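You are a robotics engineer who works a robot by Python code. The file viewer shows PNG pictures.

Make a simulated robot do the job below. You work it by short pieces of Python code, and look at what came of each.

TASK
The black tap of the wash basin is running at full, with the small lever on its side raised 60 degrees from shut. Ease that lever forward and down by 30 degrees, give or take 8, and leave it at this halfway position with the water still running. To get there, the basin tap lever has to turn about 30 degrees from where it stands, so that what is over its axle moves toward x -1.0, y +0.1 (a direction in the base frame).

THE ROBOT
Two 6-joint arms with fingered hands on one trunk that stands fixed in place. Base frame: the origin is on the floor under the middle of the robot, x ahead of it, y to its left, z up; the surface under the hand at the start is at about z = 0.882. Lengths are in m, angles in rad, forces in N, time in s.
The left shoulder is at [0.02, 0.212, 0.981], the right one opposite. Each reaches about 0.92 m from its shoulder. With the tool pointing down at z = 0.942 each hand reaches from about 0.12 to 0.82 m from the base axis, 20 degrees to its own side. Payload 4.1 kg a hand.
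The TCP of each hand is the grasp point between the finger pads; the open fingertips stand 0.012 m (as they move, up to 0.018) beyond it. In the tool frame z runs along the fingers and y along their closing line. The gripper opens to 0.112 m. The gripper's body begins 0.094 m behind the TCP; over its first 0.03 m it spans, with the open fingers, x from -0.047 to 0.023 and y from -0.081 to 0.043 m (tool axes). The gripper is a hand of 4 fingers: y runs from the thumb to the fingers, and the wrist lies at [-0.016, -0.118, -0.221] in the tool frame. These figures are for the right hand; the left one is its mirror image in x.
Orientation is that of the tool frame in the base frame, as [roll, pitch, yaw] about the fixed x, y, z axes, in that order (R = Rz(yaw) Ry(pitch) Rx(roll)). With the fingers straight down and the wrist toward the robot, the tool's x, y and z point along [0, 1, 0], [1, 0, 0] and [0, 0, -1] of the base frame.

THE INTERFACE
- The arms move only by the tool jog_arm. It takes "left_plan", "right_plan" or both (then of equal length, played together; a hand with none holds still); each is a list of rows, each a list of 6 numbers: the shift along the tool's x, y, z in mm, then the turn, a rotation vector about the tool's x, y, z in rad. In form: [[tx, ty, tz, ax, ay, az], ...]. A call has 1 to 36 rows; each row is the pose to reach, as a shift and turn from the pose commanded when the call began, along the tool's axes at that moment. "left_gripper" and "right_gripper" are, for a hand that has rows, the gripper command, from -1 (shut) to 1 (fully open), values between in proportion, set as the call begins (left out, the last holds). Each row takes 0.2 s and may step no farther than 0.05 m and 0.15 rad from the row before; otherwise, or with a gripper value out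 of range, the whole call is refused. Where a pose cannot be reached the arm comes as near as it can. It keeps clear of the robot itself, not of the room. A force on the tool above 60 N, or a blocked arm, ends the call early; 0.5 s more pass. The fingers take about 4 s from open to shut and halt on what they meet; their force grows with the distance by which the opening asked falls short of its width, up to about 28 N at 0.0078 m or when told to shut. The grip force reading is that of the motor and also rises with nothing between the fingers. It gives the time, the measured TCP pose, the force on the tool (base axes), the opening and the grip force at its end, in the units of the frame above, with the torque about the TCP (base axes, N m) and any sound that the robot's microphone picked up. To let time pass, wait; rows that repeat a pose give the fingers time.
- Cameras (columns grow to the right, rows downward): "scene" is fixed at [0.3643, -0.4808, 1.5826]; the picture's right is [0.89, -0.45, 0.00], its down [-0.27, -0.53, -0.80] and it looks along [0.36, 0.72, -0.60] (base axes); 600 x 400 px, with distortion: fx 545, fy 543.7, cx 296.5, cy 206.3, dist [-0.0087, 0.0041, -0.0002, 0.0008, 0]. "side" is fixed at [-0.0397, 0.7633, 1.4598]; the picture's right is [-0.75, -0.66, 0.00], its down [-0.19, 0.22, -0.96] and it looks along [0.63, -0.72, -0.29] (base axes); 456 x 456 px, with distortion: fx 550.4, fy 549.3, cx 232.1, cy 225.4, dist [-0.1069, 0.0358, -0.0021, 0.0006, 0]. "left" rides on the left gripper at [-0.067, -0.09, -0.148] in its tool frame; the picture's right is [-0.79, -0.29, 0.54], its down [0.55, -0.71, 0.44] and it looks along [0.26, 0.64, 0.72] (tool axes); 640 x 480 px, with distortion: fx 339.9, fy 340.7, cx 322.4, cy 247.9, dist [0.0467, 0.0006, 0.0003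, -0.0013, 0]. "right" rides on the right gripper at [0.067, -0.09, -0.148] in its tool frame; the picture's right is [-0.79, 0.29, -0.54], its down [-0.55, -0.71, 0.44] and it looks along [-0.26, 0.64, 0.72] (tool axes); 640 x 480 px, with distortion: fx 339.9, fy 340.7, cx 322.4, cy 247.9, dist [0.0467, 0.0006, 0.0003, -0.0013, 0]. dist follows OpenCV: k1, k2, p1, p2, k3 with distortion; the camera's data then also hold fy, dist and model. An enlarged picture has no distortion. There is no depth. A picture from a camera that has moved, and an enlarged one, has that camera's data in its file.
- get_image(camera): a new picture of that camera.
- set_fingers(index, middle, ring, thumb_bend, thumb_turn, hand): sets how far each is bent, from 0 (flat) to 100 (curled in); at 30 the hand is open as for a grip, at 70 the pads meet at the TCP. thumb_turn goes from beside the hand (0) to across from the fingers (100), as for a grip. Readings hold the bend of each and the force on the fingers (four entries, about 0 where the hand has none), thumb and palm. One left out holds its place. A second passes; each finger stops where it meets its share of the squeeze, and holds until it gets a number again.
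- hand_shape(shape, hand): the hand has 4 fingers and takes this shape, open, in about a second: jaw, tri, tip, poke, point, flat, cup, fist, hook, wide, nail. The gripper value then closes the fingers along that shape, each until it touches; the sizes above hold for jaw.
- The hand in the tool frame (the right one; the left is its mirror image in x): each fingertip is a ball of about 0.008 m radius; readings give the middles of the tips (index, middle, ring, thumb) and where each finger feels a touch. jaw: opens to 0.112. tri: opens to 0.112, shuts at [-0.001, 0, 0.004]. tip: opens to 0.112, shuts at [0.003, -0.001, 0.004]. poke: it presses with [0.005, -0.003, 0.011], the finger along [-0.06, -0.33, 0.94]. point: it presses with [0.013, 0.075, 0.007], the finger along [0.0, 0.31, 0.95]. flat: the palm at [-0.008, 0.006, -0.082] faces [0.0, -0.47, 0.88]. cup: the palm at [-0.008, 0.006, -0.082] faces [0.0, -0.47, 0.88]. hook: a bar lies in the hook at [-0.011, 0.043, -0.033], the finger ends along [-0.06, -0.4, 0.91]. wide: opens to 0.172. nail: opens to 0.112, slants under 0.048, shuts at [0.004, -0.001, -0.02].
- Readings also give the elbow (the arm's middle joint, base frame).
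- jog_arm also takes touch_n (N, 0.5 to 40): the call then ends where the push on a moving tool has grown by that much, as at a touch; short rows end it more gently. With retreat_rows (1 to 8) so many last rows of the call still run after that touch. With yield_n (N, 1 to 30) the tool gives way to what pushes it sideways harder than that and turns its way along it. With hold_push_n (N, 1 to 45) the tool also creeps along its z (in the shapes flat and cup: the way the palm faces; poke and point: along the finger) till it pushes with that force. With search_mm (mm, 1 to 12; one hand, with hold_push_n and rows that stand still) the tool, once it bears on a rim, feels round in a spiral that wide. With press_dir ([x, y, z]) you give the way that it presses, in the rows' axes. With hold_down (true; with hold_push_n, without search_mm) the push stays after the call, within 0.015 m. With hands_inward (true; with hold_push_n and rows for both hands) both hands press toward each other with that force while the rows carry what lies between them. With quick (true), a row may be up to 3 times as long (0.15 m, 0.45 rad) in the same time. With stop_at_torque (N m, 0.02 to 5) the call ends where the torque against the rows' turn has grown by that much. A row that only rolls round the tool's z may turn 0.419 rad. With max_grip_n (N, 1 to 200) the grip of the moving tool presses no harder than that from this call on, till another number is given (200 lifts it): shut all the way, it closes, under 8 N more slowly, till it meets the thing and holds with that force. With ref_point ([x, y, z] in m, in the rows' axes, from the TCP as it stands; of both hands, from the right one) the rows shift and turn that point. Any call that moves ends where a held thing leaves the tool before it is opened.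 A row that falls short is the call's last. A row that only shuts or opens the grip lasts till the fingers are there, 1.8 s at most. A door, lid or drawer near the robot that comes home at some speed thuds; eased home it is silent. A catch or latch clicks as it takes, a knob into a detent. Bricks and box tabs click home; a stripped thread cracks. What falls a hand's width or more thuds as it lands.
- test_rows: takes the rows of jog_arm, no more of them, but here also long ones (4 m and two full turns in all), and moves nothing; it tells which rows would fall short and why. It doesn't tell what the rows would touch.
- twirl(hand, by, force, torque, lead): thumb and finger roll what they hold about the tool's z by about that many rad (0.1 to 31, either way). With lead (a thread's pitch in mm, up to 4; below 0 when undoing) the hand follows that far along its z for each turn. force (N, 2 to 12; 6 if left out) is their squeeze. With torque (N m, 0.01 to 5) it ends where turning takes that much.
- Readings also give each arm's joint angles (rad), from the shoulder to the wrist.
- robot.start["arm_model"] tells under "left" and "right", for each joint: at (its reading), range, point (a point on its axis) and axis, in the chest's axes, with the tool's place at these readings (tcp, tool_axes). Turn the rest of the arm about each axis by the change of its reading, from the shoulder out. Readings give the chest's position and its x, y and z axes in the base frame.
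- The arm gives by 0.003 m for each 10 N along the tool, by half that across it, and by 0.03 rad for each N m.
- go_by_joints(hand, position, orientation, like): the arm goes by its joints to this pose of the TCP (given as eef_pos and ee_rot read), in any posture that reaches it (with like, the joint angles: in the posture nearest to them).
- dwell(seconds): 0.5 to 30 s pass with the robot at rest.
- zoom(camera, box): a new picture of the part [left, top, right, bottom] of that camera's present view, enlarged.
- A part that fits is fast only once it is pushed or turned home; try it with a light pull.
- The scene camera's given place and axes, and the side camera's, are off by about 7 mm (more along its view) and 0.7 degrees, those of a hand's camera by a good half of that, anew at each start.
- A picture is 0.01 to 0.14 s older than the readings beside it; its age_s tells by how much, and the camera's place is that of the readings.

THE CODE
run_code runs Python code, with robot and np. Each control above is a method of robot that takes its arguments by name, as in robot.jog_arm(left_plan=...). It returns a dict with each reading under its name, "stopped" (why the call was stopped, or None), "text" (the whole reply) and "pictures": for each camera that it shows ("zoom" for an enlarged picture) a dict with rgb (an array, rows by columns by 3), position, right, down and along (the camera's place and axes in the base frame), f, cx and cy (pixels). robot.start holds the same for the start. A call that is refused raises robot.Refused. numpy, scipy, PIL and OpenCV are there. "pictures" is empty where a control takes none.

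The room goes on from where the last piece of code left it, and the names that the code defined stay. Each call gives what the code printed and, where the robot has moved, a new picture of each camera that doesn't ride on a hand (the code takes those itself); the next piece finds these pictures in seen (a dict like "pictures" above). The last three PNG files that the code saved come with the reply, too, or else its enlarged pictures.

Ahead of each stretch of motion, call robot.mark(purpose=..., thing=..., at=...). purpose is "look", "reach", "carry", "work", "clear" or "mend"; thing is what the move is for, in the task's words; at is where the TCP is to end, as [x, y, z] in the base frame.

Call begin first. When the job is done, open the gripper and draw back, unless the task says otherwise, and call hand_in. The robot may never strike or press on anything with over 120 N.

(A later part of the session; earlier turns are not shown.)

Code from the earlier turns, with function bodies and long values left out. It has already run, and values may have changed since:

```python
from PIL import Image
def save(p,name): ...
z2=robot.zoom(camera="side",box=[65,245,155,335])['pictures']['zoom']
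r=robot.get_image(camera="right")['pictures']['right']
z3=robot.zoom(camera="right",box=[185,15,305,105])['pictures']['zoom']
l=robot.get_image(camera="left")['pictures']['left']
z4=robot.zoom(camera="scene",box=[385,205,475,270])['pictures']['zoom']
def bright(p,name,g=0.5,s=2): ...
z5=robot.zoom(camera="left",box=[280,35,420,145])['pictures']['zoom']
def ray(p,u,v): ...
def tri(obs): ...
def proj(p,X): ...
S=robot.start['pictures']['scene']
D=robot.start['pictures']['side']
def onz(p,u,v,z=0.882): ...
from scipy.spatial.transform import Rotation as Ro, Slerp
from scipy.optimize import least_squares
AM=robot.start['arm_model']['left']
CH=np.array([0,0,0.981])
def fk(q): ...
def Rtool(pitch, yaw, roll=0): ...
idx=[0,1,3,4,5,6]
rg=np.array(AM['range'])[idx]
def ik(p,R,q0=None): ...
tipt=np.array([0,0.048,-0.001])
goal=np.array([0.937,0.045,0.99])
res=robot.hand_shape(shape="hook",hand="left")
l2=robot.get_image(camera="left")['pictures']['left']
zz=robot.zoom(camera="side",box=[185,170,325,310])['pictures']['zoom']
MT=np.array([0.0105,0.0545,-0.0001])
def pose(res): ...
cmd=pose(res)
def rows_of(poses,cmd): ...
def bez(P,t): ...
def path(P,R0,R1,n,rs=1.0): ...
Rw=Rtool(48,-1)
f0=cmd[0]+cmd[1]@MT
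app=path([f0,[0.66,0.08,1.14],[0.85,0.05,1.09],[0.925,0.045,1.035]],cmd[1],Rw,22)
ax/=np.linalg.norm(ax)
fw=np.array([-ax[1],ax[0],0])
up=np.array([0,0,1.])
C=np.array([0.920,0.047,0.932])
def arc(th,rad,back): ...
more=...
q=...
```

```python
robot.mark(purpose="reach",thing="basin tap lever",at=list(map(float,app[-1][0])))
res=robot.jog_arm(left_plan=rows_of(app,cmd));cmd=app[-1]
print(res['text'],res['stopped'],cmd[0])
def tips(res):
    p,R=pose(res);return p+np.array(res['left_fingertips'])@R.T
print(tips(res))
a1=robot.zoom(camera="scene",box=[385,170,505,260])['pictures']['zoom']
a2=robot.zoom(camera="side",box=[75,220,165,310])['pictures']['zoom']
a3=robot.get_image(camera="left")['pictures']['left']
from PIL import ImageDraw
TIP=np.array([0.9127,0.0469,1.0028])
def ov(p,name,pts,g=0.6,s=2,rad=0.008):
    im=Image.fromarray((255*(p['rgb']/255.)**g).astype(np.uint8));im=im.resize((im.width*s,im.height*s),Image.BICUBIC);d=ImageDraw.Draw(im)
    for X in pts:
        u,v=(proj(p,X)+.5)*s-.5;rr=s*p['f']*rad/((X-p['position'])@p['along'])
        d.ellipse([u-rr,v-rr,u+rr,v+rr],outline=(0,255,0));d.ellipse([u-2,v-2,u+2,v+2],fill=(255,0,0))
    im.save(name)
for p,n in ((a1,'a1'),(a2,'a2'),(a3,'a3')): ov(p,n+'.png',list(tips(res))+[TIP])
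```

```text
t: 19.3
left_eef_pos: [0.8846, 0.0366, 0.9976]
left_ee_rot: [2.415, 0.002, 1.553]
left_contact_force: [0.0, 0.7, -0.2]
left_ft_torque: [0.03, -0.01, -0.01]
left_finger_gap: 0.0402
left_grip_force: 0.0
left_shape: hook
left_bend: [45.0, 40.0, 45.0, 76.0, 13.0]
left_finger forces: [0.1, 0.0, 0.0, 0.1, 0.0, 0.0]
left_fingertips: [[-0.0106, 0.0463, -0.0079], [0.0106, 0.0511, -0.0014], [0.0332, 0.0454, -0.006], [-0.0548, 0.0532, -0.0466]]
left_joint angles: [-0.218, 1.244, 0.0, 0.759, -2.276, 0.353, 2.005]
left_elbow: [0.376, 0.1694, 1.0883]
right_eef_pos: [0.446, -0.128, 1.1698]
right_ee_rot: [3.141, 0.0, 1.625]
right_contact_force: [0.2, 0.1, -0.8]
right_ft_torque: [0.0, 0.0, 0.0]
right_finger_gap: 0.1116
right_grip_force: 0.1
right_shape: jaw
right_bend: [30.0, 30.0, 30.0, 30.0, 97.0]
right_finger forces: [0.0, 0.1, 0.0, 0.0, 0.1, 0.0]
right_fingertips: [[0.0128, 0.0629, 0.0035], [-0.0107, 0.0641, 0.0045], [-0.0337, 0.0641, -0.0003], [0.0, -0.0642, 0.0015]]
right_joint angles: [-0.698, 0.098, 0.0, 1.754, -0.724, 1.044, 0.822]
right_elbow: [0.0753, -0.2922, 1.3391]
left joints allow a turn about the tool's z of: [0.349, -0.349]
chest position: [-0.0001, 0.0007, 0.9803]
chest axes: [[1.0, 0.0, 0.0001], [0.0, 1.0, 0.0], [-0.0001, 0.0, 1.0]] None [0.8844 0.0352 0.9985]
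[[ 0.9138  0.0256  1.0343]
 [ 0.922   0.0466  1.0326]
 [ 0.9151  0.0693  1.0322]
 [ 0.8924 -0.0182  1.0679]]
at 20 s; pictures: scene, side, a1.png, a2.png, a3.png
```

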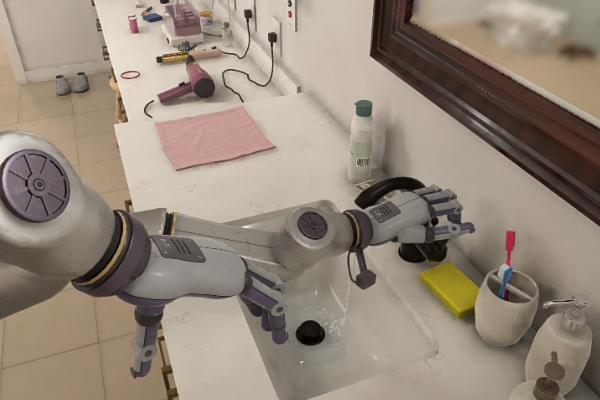

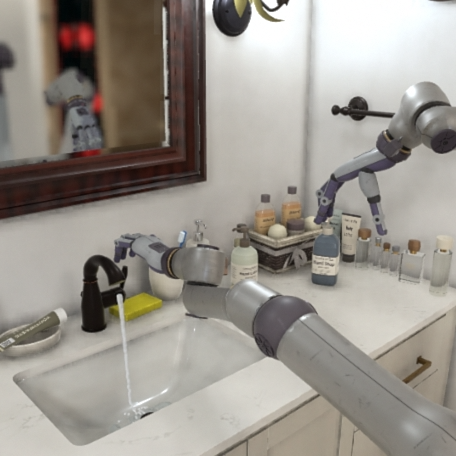

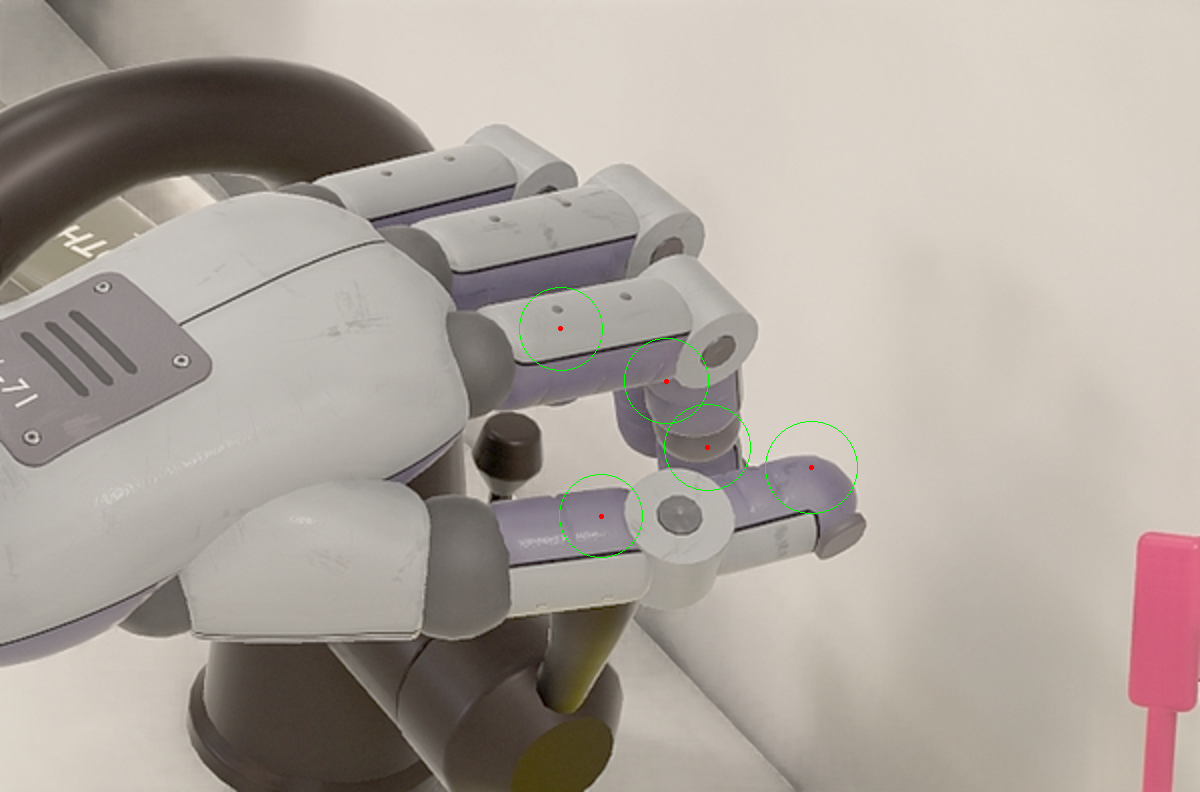

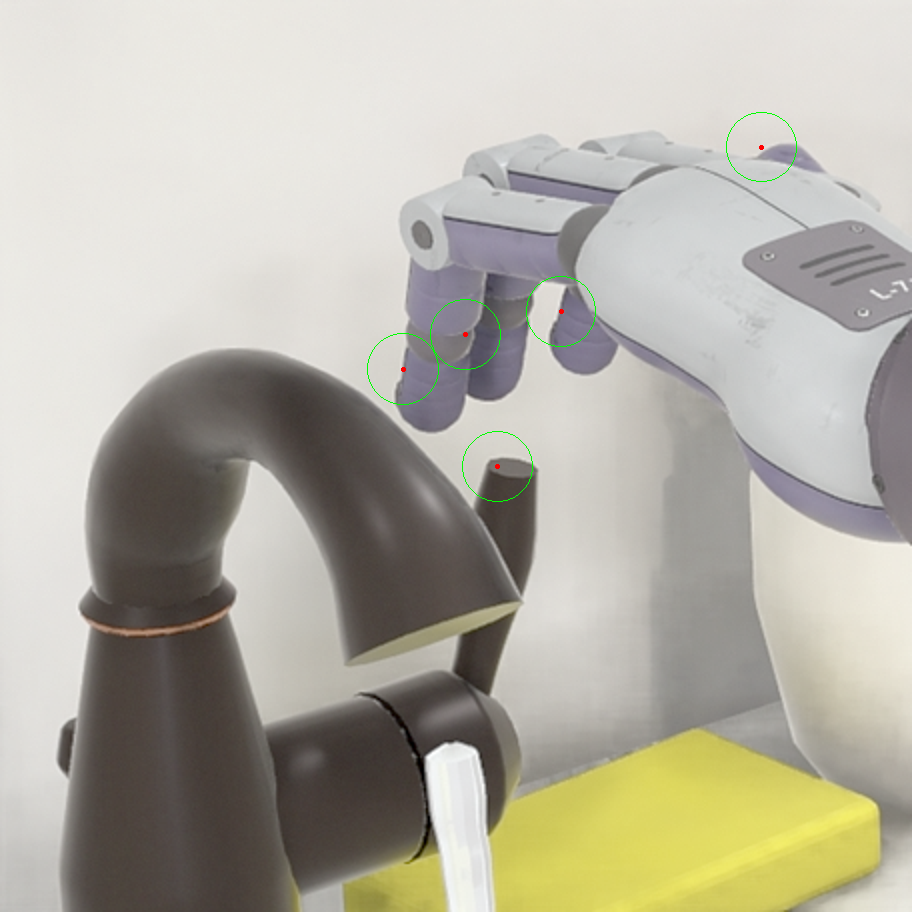

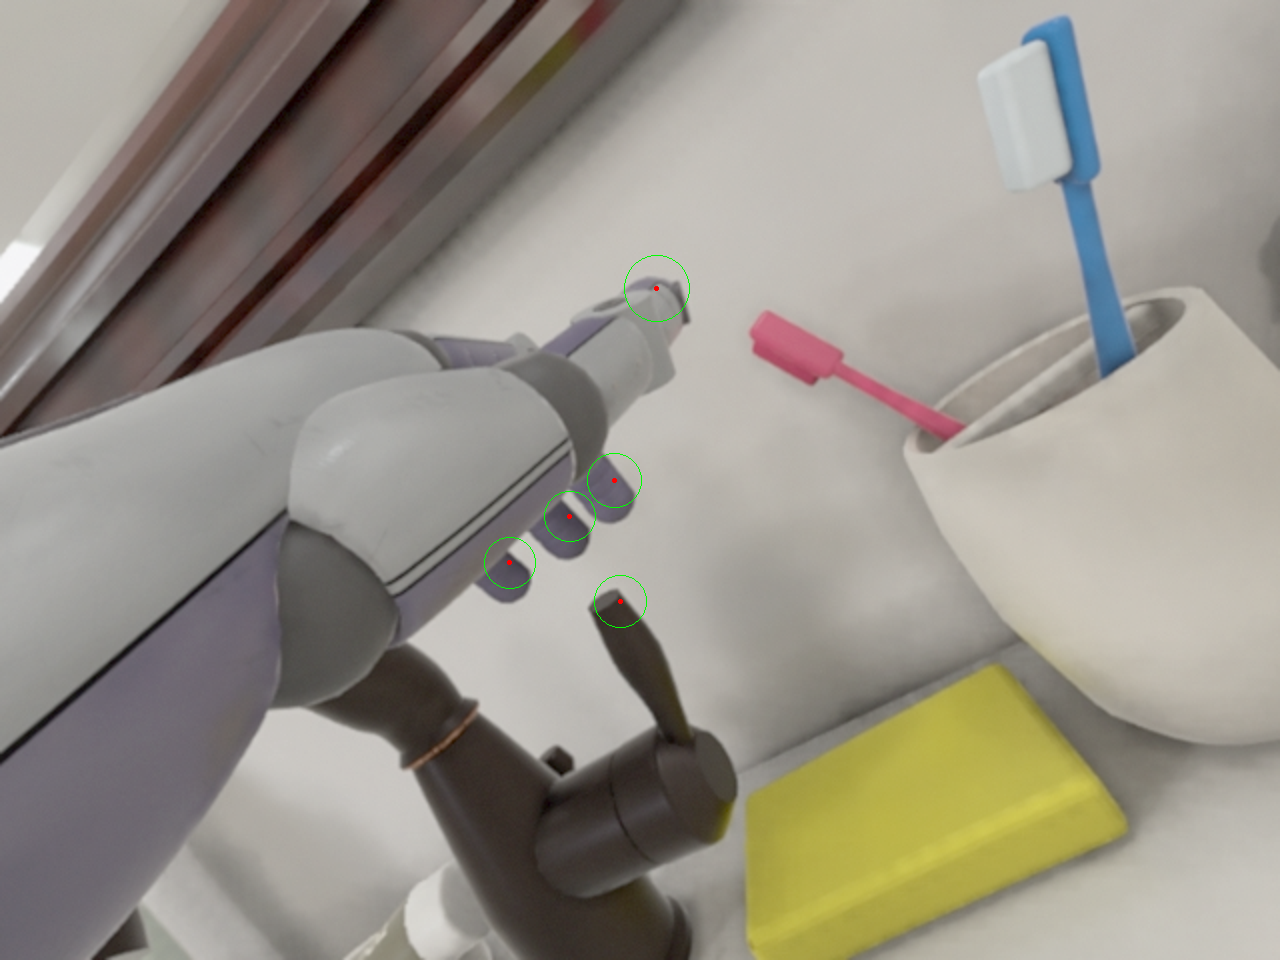

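```python
b3=robot.zoom(camera="left",box=[170,220,470,450])['pictures']['zoom']
b4=robot.zoom(camera="right",box=[215,15,345,110])['pictures']['zoom']
for p,n in ((b3,'b3'),(b4,'b4')): ov(p,n+'.png',list(tips(res))+[TIP])
```

```text
at 23 s; pictures: b3.png, b4.png
```

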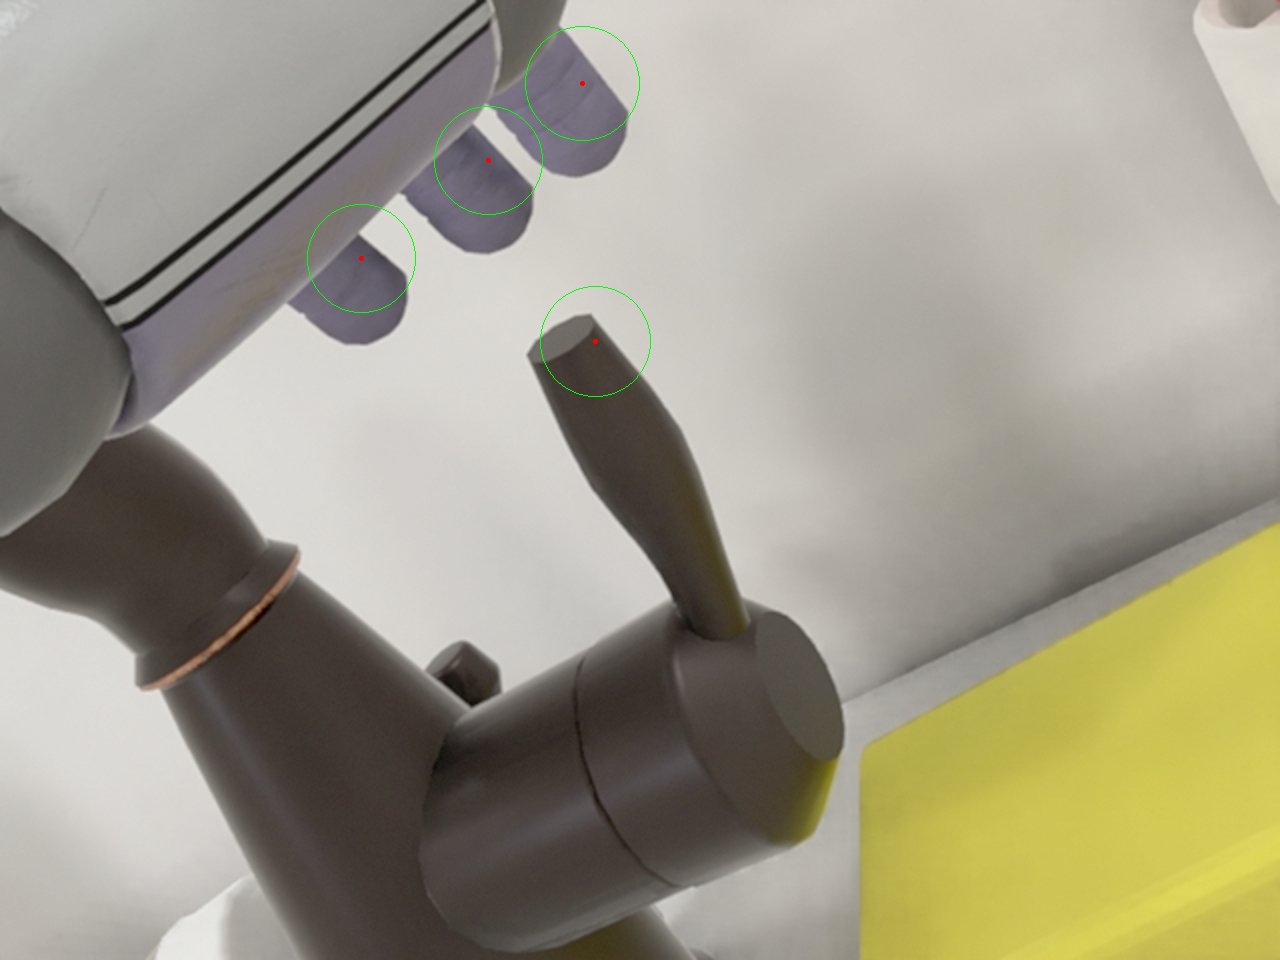

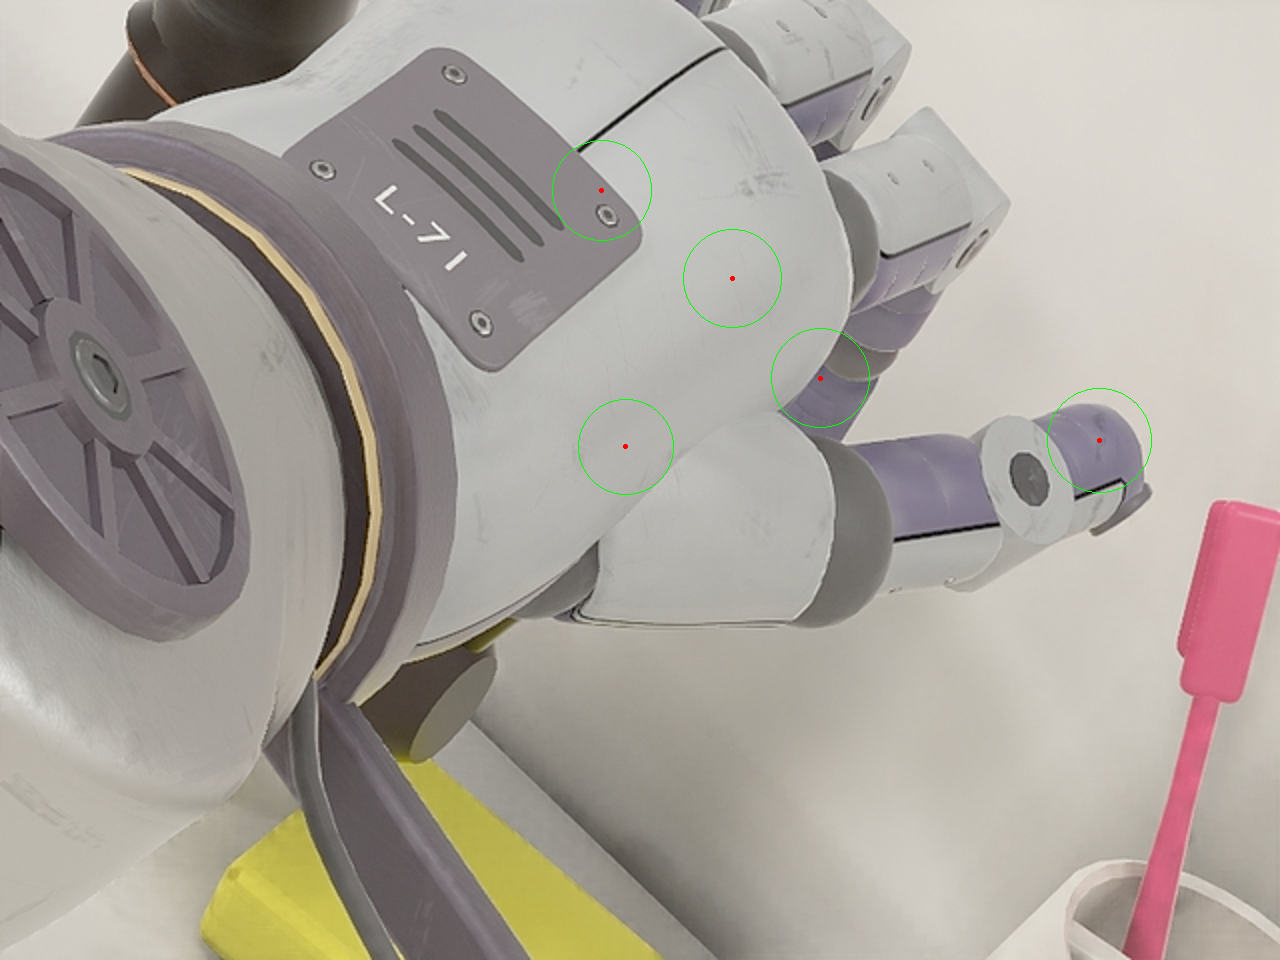

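```python
h=lambda p,u,v:(p,(u+.5)/2-.5,(v+.5)/2-.5)
print('tip',tri([h(a2,513,468),h(b3,562,339)]))
print('idx',tri([h(a2,583,343),h(b3,575,124)]))
print('mid',tri([h(a2,490,369),h(b3,481,202)]))
print('ring',tri([h(a2,430,399),h(b3,357,294)]))
T=tips(res)
obs={'tip':[('S',h(z4,796,295)),('R',h(z3,1007,449)),('D',h(z2,613,217)),('L',h(z5,765,112)),('L',h(b3,562,339))],
'cap':[('S',h(z4,730,631)),('R',h(z3,808,753)),('L',h(b3,799,685))],
'idx':[('D',h(a2,583,343)),('L',h(b3,575,124))],
'mid':[('D',h(a2,490,369)),('L',h(b3,481,202)),('S',h(a1,655,417))],
'ring':[('D',h(a2,430,399)),('L',h(b3,357,294))],
's1':[('D',h(a2,768,258)),('S',h(a1,102,287)),('R',h(b4,454,74))],
's2':[('D',h(a2,856,229)),('S',h(a1,181,361)),('R',h(b4,607,215))],
's3':[('D',h(a2,863,313)),('R',h(b4,322,169))],
's4':[('S',h(a1,31,438)),('R',h(b4,481,323))],
'tj':[('S',h(a1,680,515)),('R',h(b4,1029,479))],
'ij':[('S',h(a1,718,351)),('R',h(b4,973,249))],
'sp':[('D',h(z2,624,700)),('L',h(z5,956,670)),('R',h(b4,234,876))],
'mr':[('D',(D,207,181)),('R',(r,481,109))],'ml':[('S',(S,371,56)),('L',(l,123,108))],
'drain':[('S',(S,310.5,331)),('R',(r,110,175)),('L',(l,413,247))]}
names=list(obs);cams='SDLR'
def corr(p,c):
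    M=np.array([p['right'],p['down'],p['along']]).T;M2=M@Ro.from_rotvec(c[3:]).as_matrix()
    q=dict(p);q['position']=p['position']+M@c[:3];q['right'],q['down'],q['along']=M2.T;return q
def fun(x):
    cs={k:x[6*i:6*i+6] for i,k in enumerate(cams)};X=dict(zip(names,x[27:].reshape(-1,3)));off=x[24:27];o=[off/0.004]
    for k in cams:
        s=1 if k in'SD' else .55;o+=[cs[k][:3]/(0.005*s),cs[k][3:]/(0.008*s)]
    for n in names:
        for k,(p,u,v) in obs[n]:
            a,d=ray(corr(p,cs[k]),u,v);e=np.cross(d,X[n]-a)
            o.append(e/(0.002 if n in('mr','ml','drain') else 0.0007 if n in('idx','mid','ring') else 0.0003))
    for i,n in enumerate(('idx','mid','ring')):o.append((X[n]-T[i]-off)/0.0008)
    return np.concatenate(o)
x0=np.r_[np.zeros(27),np.concatenate([tri([o for _,o in obs[n]])[0] for n in names])]
sol=least_squares(fun,x0,x_scale=0.001);X=dict(zip(names,sol.x[27:].reshape(-1,3)));CS={k:sol.x[6*i:6*i+6] for i,k in enumerate(cams)}
print(sol.cost,CS,sol.x[24:27]);print(X)
v=X['tip']-X['cap'];print(v@fw,v@ax,v@up,np.degrees(np.arctan2(v@fw,v@up)))
print(X['mid']-X['tip'])
```

```text
tip (array([0.9054, 0.0482, 1.0061]), [array([ 0.4, -0.3,  1.2]), array([-0.4,  0.3, -1.2])])
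idx (array([0.904 , 0.0273, 1.0304]), [array([ 0.1, -0.3,  0.7]), array([-0.1,  0.3, -0.7])])
mid (array([0.9118, 0.0479, 1.0281]), [array([ 0.2, -0.3,  1. ]), array([-0.2,  0.3, -1. ])])
ring (array([0.9062, 0.0691, 1.0282]), [array([ 0.2, -0.3,  0.9]), array([-0.2,  0.3, -0.9])])
12.210281766634765 {'S': array([ 0.0048, -0.0009,  0.0028,  0.0071, -0.0058,  0.006 ]), 'D': array([ 0.0004, -0.0041, -0.0052,  0.003 , -0.0033, -0.0085]), 'L': array([ 0.0016, -0.0028, -0.0034,  0.0049, -0.0051, -0.0019]), 'R': array([-0.0021, -0.001 ,  0.0002,  0.0031,  0.0048, -0.0029])} [-0.003   0.0009 -0.0009]
{'tip': array([0.9123, 0.0481, 1.0087]), 'cap': array([0.9181, 0.0539, 0.9405]), 'idx': array([0.911 , 0.0265, 1.0335]), 'mid': array([0.9187, 0.0478, 1.0314]), 'ring': array([0.9121, 0.0698, 1.0314]), 's1': array([0.7982, 0.0651, 1.0907]), 's2': array([0.7979, 0.0409, 1.0908]), 's3': array([0.7682, 0.0656, 1.0857]), 's4': array([0.7678, 0.0411, 1.0847]), 'tj': array([ 0.8652, -0.0134,  1.0707]), 'ij': array([0.8961, 0.0149, 1.0764]), 'sp': array([0.8908, 0.0682, 0.9007]), 'mr': array([ 0.934 , -0.2461,  1.1586]), 'ml': array([1.0115, 0.4499, 1.1569]), 'drain': array([0.7117, 0.156 , 0.7467])}
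0.005029038148443135 -0.006427299753967076 0.06826392989562413 4.213397460019609
[ 0.0064 -0.0003  0.0227]
at 23 s; pictures: none, as the robot has not moved
```

```python
MT=cmd[1].T@(X['mid']-cmd[0]);print(MT)
TIP=X['tip'];CAP=X['cap'];C=CAP-0.0057*ax
Rw2=Rtool(47,-3)
E=arc(4.5,0.055,0.0215);print(E)
ent=path([X['mid'],[0.932,0.0465,1.026],[0.933,0.046,1.012],E],cmd[1],Rw2,8)
q=res['left_joint angles']
for p,R in ent:
    q,e=ik(p,R,q);pts=fk(q)[2];print(np.round(p+R@MT,4),np.round(q,2),round(e,4),round(np.linalg.norm(p+R@MT-TIP),4))
print(robot.test_rows(left_plan=rows_of(ent,cmd))['text'])
```

```text
[ 0.0132  0.0474 -0.0017]
[0.9343 0.0461 0.997 ]
[0.9203 0.0476 1.0307] [-0.22  1.25  0.    0.75 -2.29  0.35  2.02] 0.0 0.0234
[0.9241 0.0472 1.0283] [-0.22  1.27  0.    0.71 -2.26  0.33  1.98] 0.0 0.0229
[0.928  0.0468 1.0239] [-0.21  1.3   0.    0.66 -2.24  0.31  1.95] 0.0 0.0219
[0.931  0.0464 1.0178] [-0.21  1.33  0.    0.62 -2.24  0.3   1.95] 0.0 0.0209
[0.9328 0.0462 1.0107] [-0.2   1.35  0.    0.6  -2.27  0.29  1.98] 0.0 0.0207
[0.9337 0.0461 1.0039] [-0.19  1.36  0.    0.59 -2.32  0.28  2.02] 0.0 0.022
[0.9342 0.0461 0.9989] [-0.18  1.37  0.    0.58 -2.36  0.27  2.06] 0.0 0.0241
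[0.9343 0.0461 0.997 ] [-0.18  1.37  0.    0.58 -2.37  0.27  2.07] 0.0 0.0251
every row is in reach
left fingertips at the last pose, as now bent (base frame): [[0.928, 0.022, 0.999], [0.937, 0.044, 0.998], [0.931, 0.066, 0.997], [0.905, -0.021, 1.032]]
at 26 s; pictures: scene, side
```

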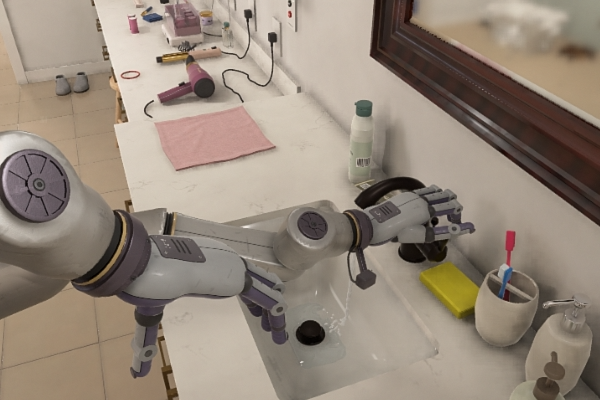

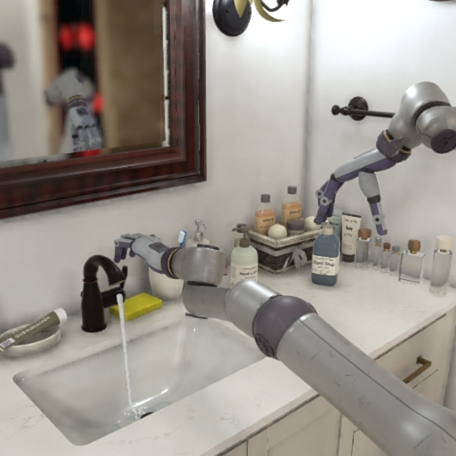

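```python
robot.mark(purpose="reach",thing="basin tap lever",at=list(map(float,ent[-1][0])))
res=robot.jog_arm(left_plan=rows_of(ent,cmd),touch_n=4)
def show(res):
    print({k:res[k] for k in res if k.startswith('left') or k in('t','stopped')})
    p,R=pose(res);print('fingertip',p+R@MT)
show(res)
if res['stopped'] is None: cmd=ent[-1]
else: print(res['text'])
def lever(th):
    t=np.radians(th);return CAP-0.00643*ax+0.06845*(np.sin(t)*fw+np.cos(t)*up)
def look(ths=(4.2,)):
    c1=corr(robot.zoom(camera="scene",box=[385,190,485,270])['pictures']['zoom'],CS['S'])
    c2=corr(robot.zoom(camera="side",box=[85,230,175,320])['pictures']['zoom'],CS['D'])
    c3=corr(robot.zoom(camera="left",box=[190,190,430,370])['pictures']['zoom'],CS['L'])
    p,R=pose(res)
    for c,n in ((c1,'c1'),(c2,'c2'),(c3,'c3')): ov(c,n+'.png',[p+R@MT,CAP]+[lever(t) for t in ths],rad=0.006)
    return c1,c2,c3
c1,c2,c3=look()
```

```text
{'stopped': None, 't': 28.0, 'left_eef_pos': [0.9007, 0.0345, 0.9617], 'left_ee_rot': [2.39, 0.004, 1.519], 'left_contact_force': [-0.1, 1.2, -0.1], 'left_ft_torque': [-0.01, -0.02, 0.01], 'left_finger_gap': 0.0402, 'left_grip_force': 0.1, 'left_shape': 'hook', 'left_bend': [45.0, 40.0, 45.0, 76.0, 13.0], 'left_finger forces': [0.0, 0.1, 0.1, 0.0, 0.0, 0.0], 'left_fingertips': [[-0.0106, 0.0463, -0.0079], [0.0106, 0.0511, -0.0014], [0.0332, 0.0454, -0.006], [-0.0548, 0.0532, -0.0466]], 'left_joint angles': [-0.175, 1.368, 0.0, 0.586, -2.391, 0.271, 2.091], 'left_elbow': [0.3864, 0.1623, 1.0421], "left joints allow a turn about the tool's z of": [0.175, -0.175]}
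fingertip [0.9348 0.0461 0.9952]
at 28 s; pictures: scene, side, c1.png, c2.png, c3.png
```

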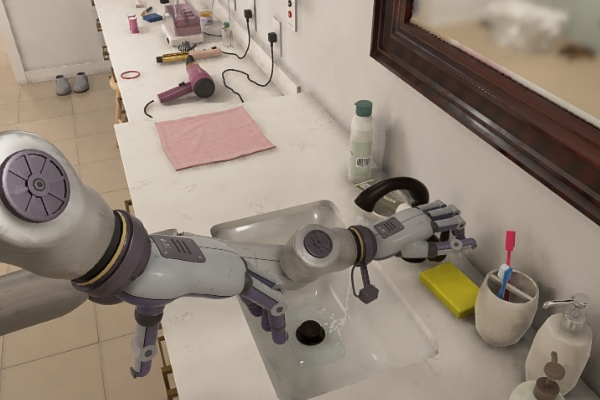

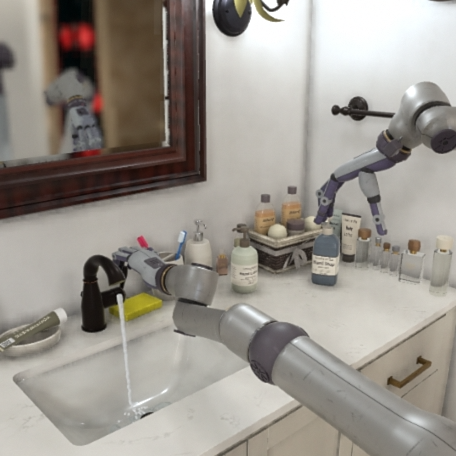

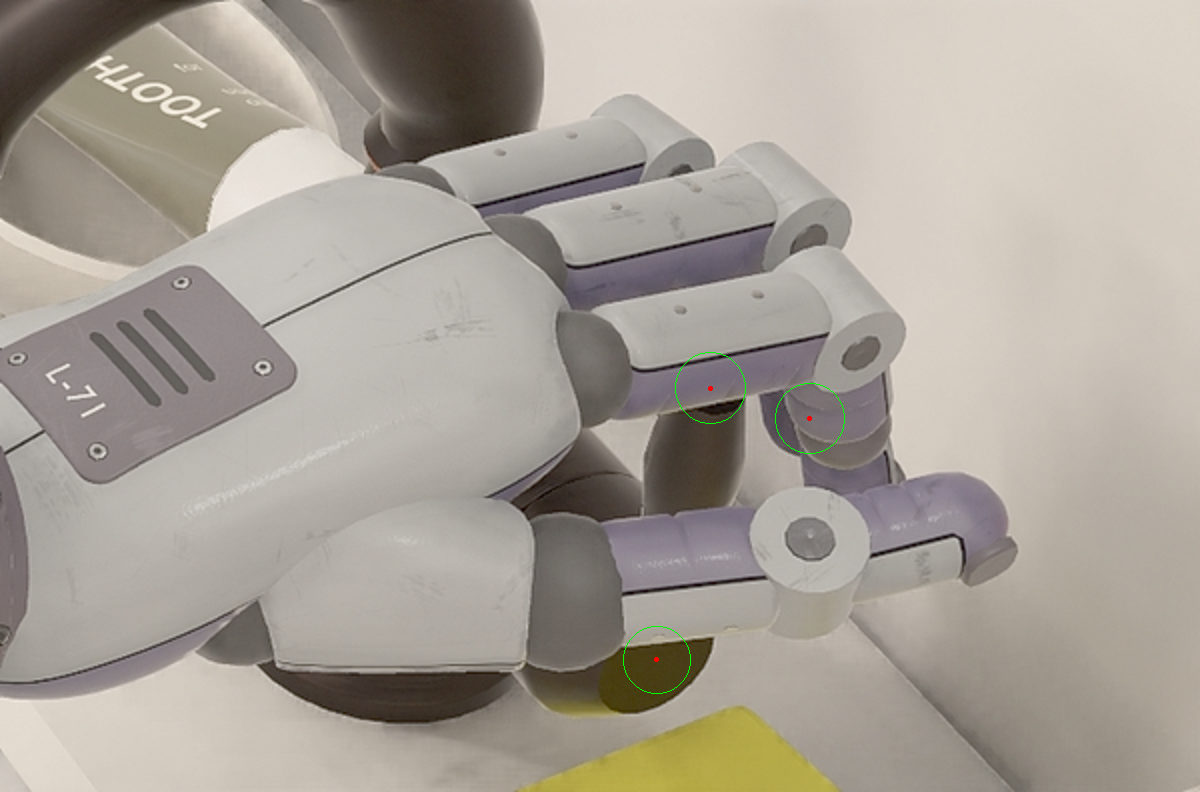

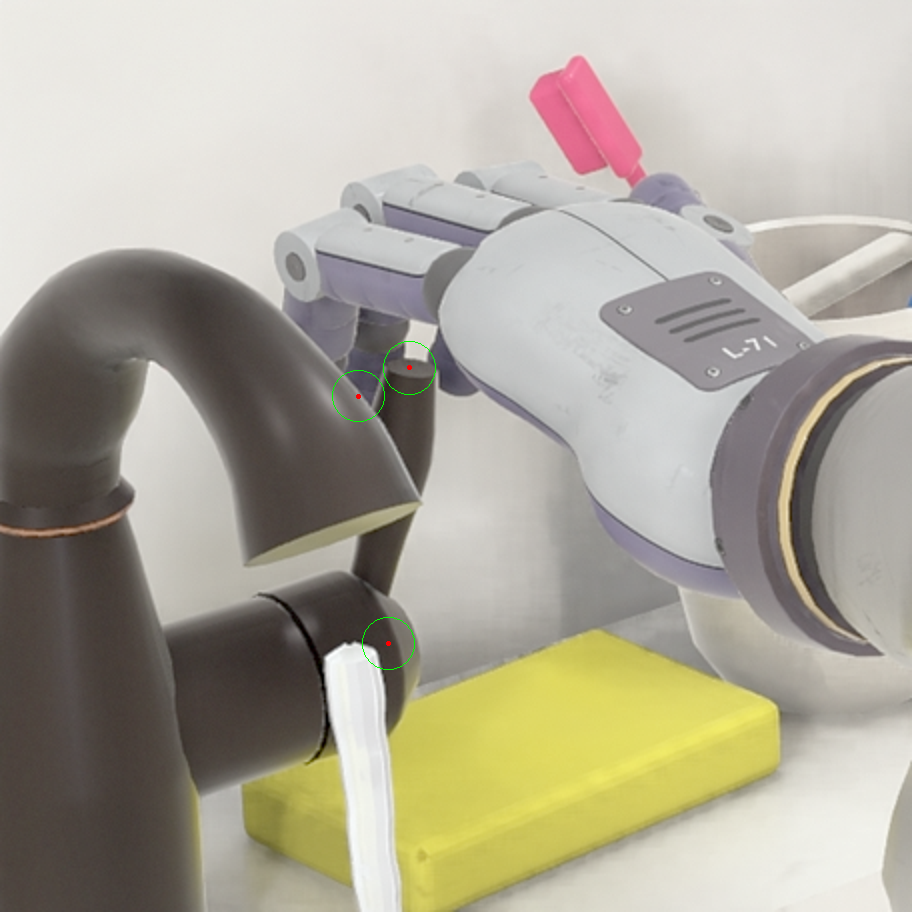

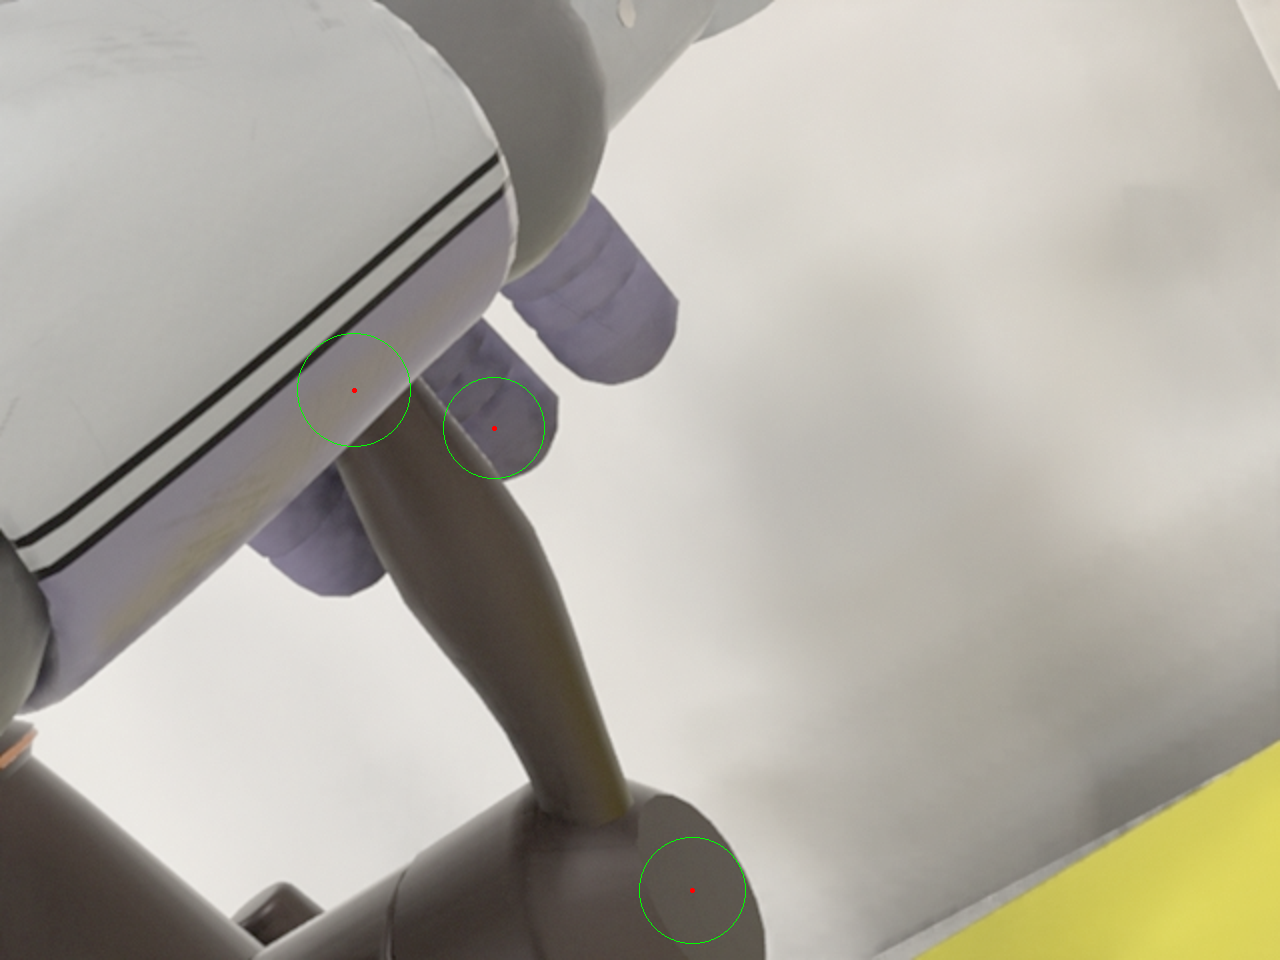

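```python
C0=C.copy();C=CAP-0.0037*ax
pull=[];n=14
for i in range(1,n+1):
    t=i/n;s=0.5*t+0.5*t*t*(3-2*t);L=s*(0.0065+0.055*np.radians(29))
    k=min(1,L/0.0065)
    f=arc(4.5+np.degrees(max(0,L-0.0065)/0.055),0.055,0.0215-0.0065*k)-(1-k)*0.002*ax
    pull.append((f-Rw2@MT,Rw2))
tr=robot.test_rows(left_plan=rows_of(pull,cmd))['text'];print(tr)
if 'every row is in reach' in tr:
    robot.mark(purpose="work",thing="basin tap lever",at=list(map(float,pull[-1][0])))
    res=robot.jog_arm(left_plan=rows_of(pull,cmd),touch_n=15)
    show(res)
    if res['stopped'] is None: cmd=pull[-1]
    else: print(res['text'])
    c1,c2,c3=look((4.2,24.2,34.2,44.2))
```

```text
every row is in reach
left fingertips at the last pose, as now bent (base frame): [[0.893, 0.029, 0.997], [0.903, 0.05, 0.995], [0.896, 0.073, 0.995], [0.87, -0.014, 1.03]]
{'stopped': None, 't': 34.7, 'left_eef_pos': [0.8662, 0.0413, 0.9606], 'left_ee_rot': [2.392, 0.002, 1.519], 'left_contact_force': [1.8, -0.9, 0.4], 'left_ft_torque': [0.0, 0.04, -0.02], 'left_finger_gap': 0.0402, 'left_grip_force': 0.0, 'left_shape': 'hook', 'left_bend': [45.0, 40.0, 45.0, 76.0, 13.0], 'left_finger forces': [0.0, 1.8, 0.0, 0.1, 0.0, 0.1], 'left_fingertips': [[-0.0106, 0.0463, -0.0079], [0.0108, 0.0507, -0.0006], [0.0332, 0.0454, -0.006], [-0.0548, 0.0532, -0.0466]], 'left_touch': [None, [0.0107, 0.0445, -0.0025], None, None], 'left_joint angles': [-0.155, 1.173, 0.0, 0.974, -2.735, 0.422, 2.445], 'left_elbow': [0.3739, 0.195, 1.1041], "left joints allow a turn about the tool's z of": [0.0, -0.698]}
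fingertip [0.9004 0.0528 0.9941]
at 35 s; pictures: scene, side, c1.png, c2.png, c3.png
```

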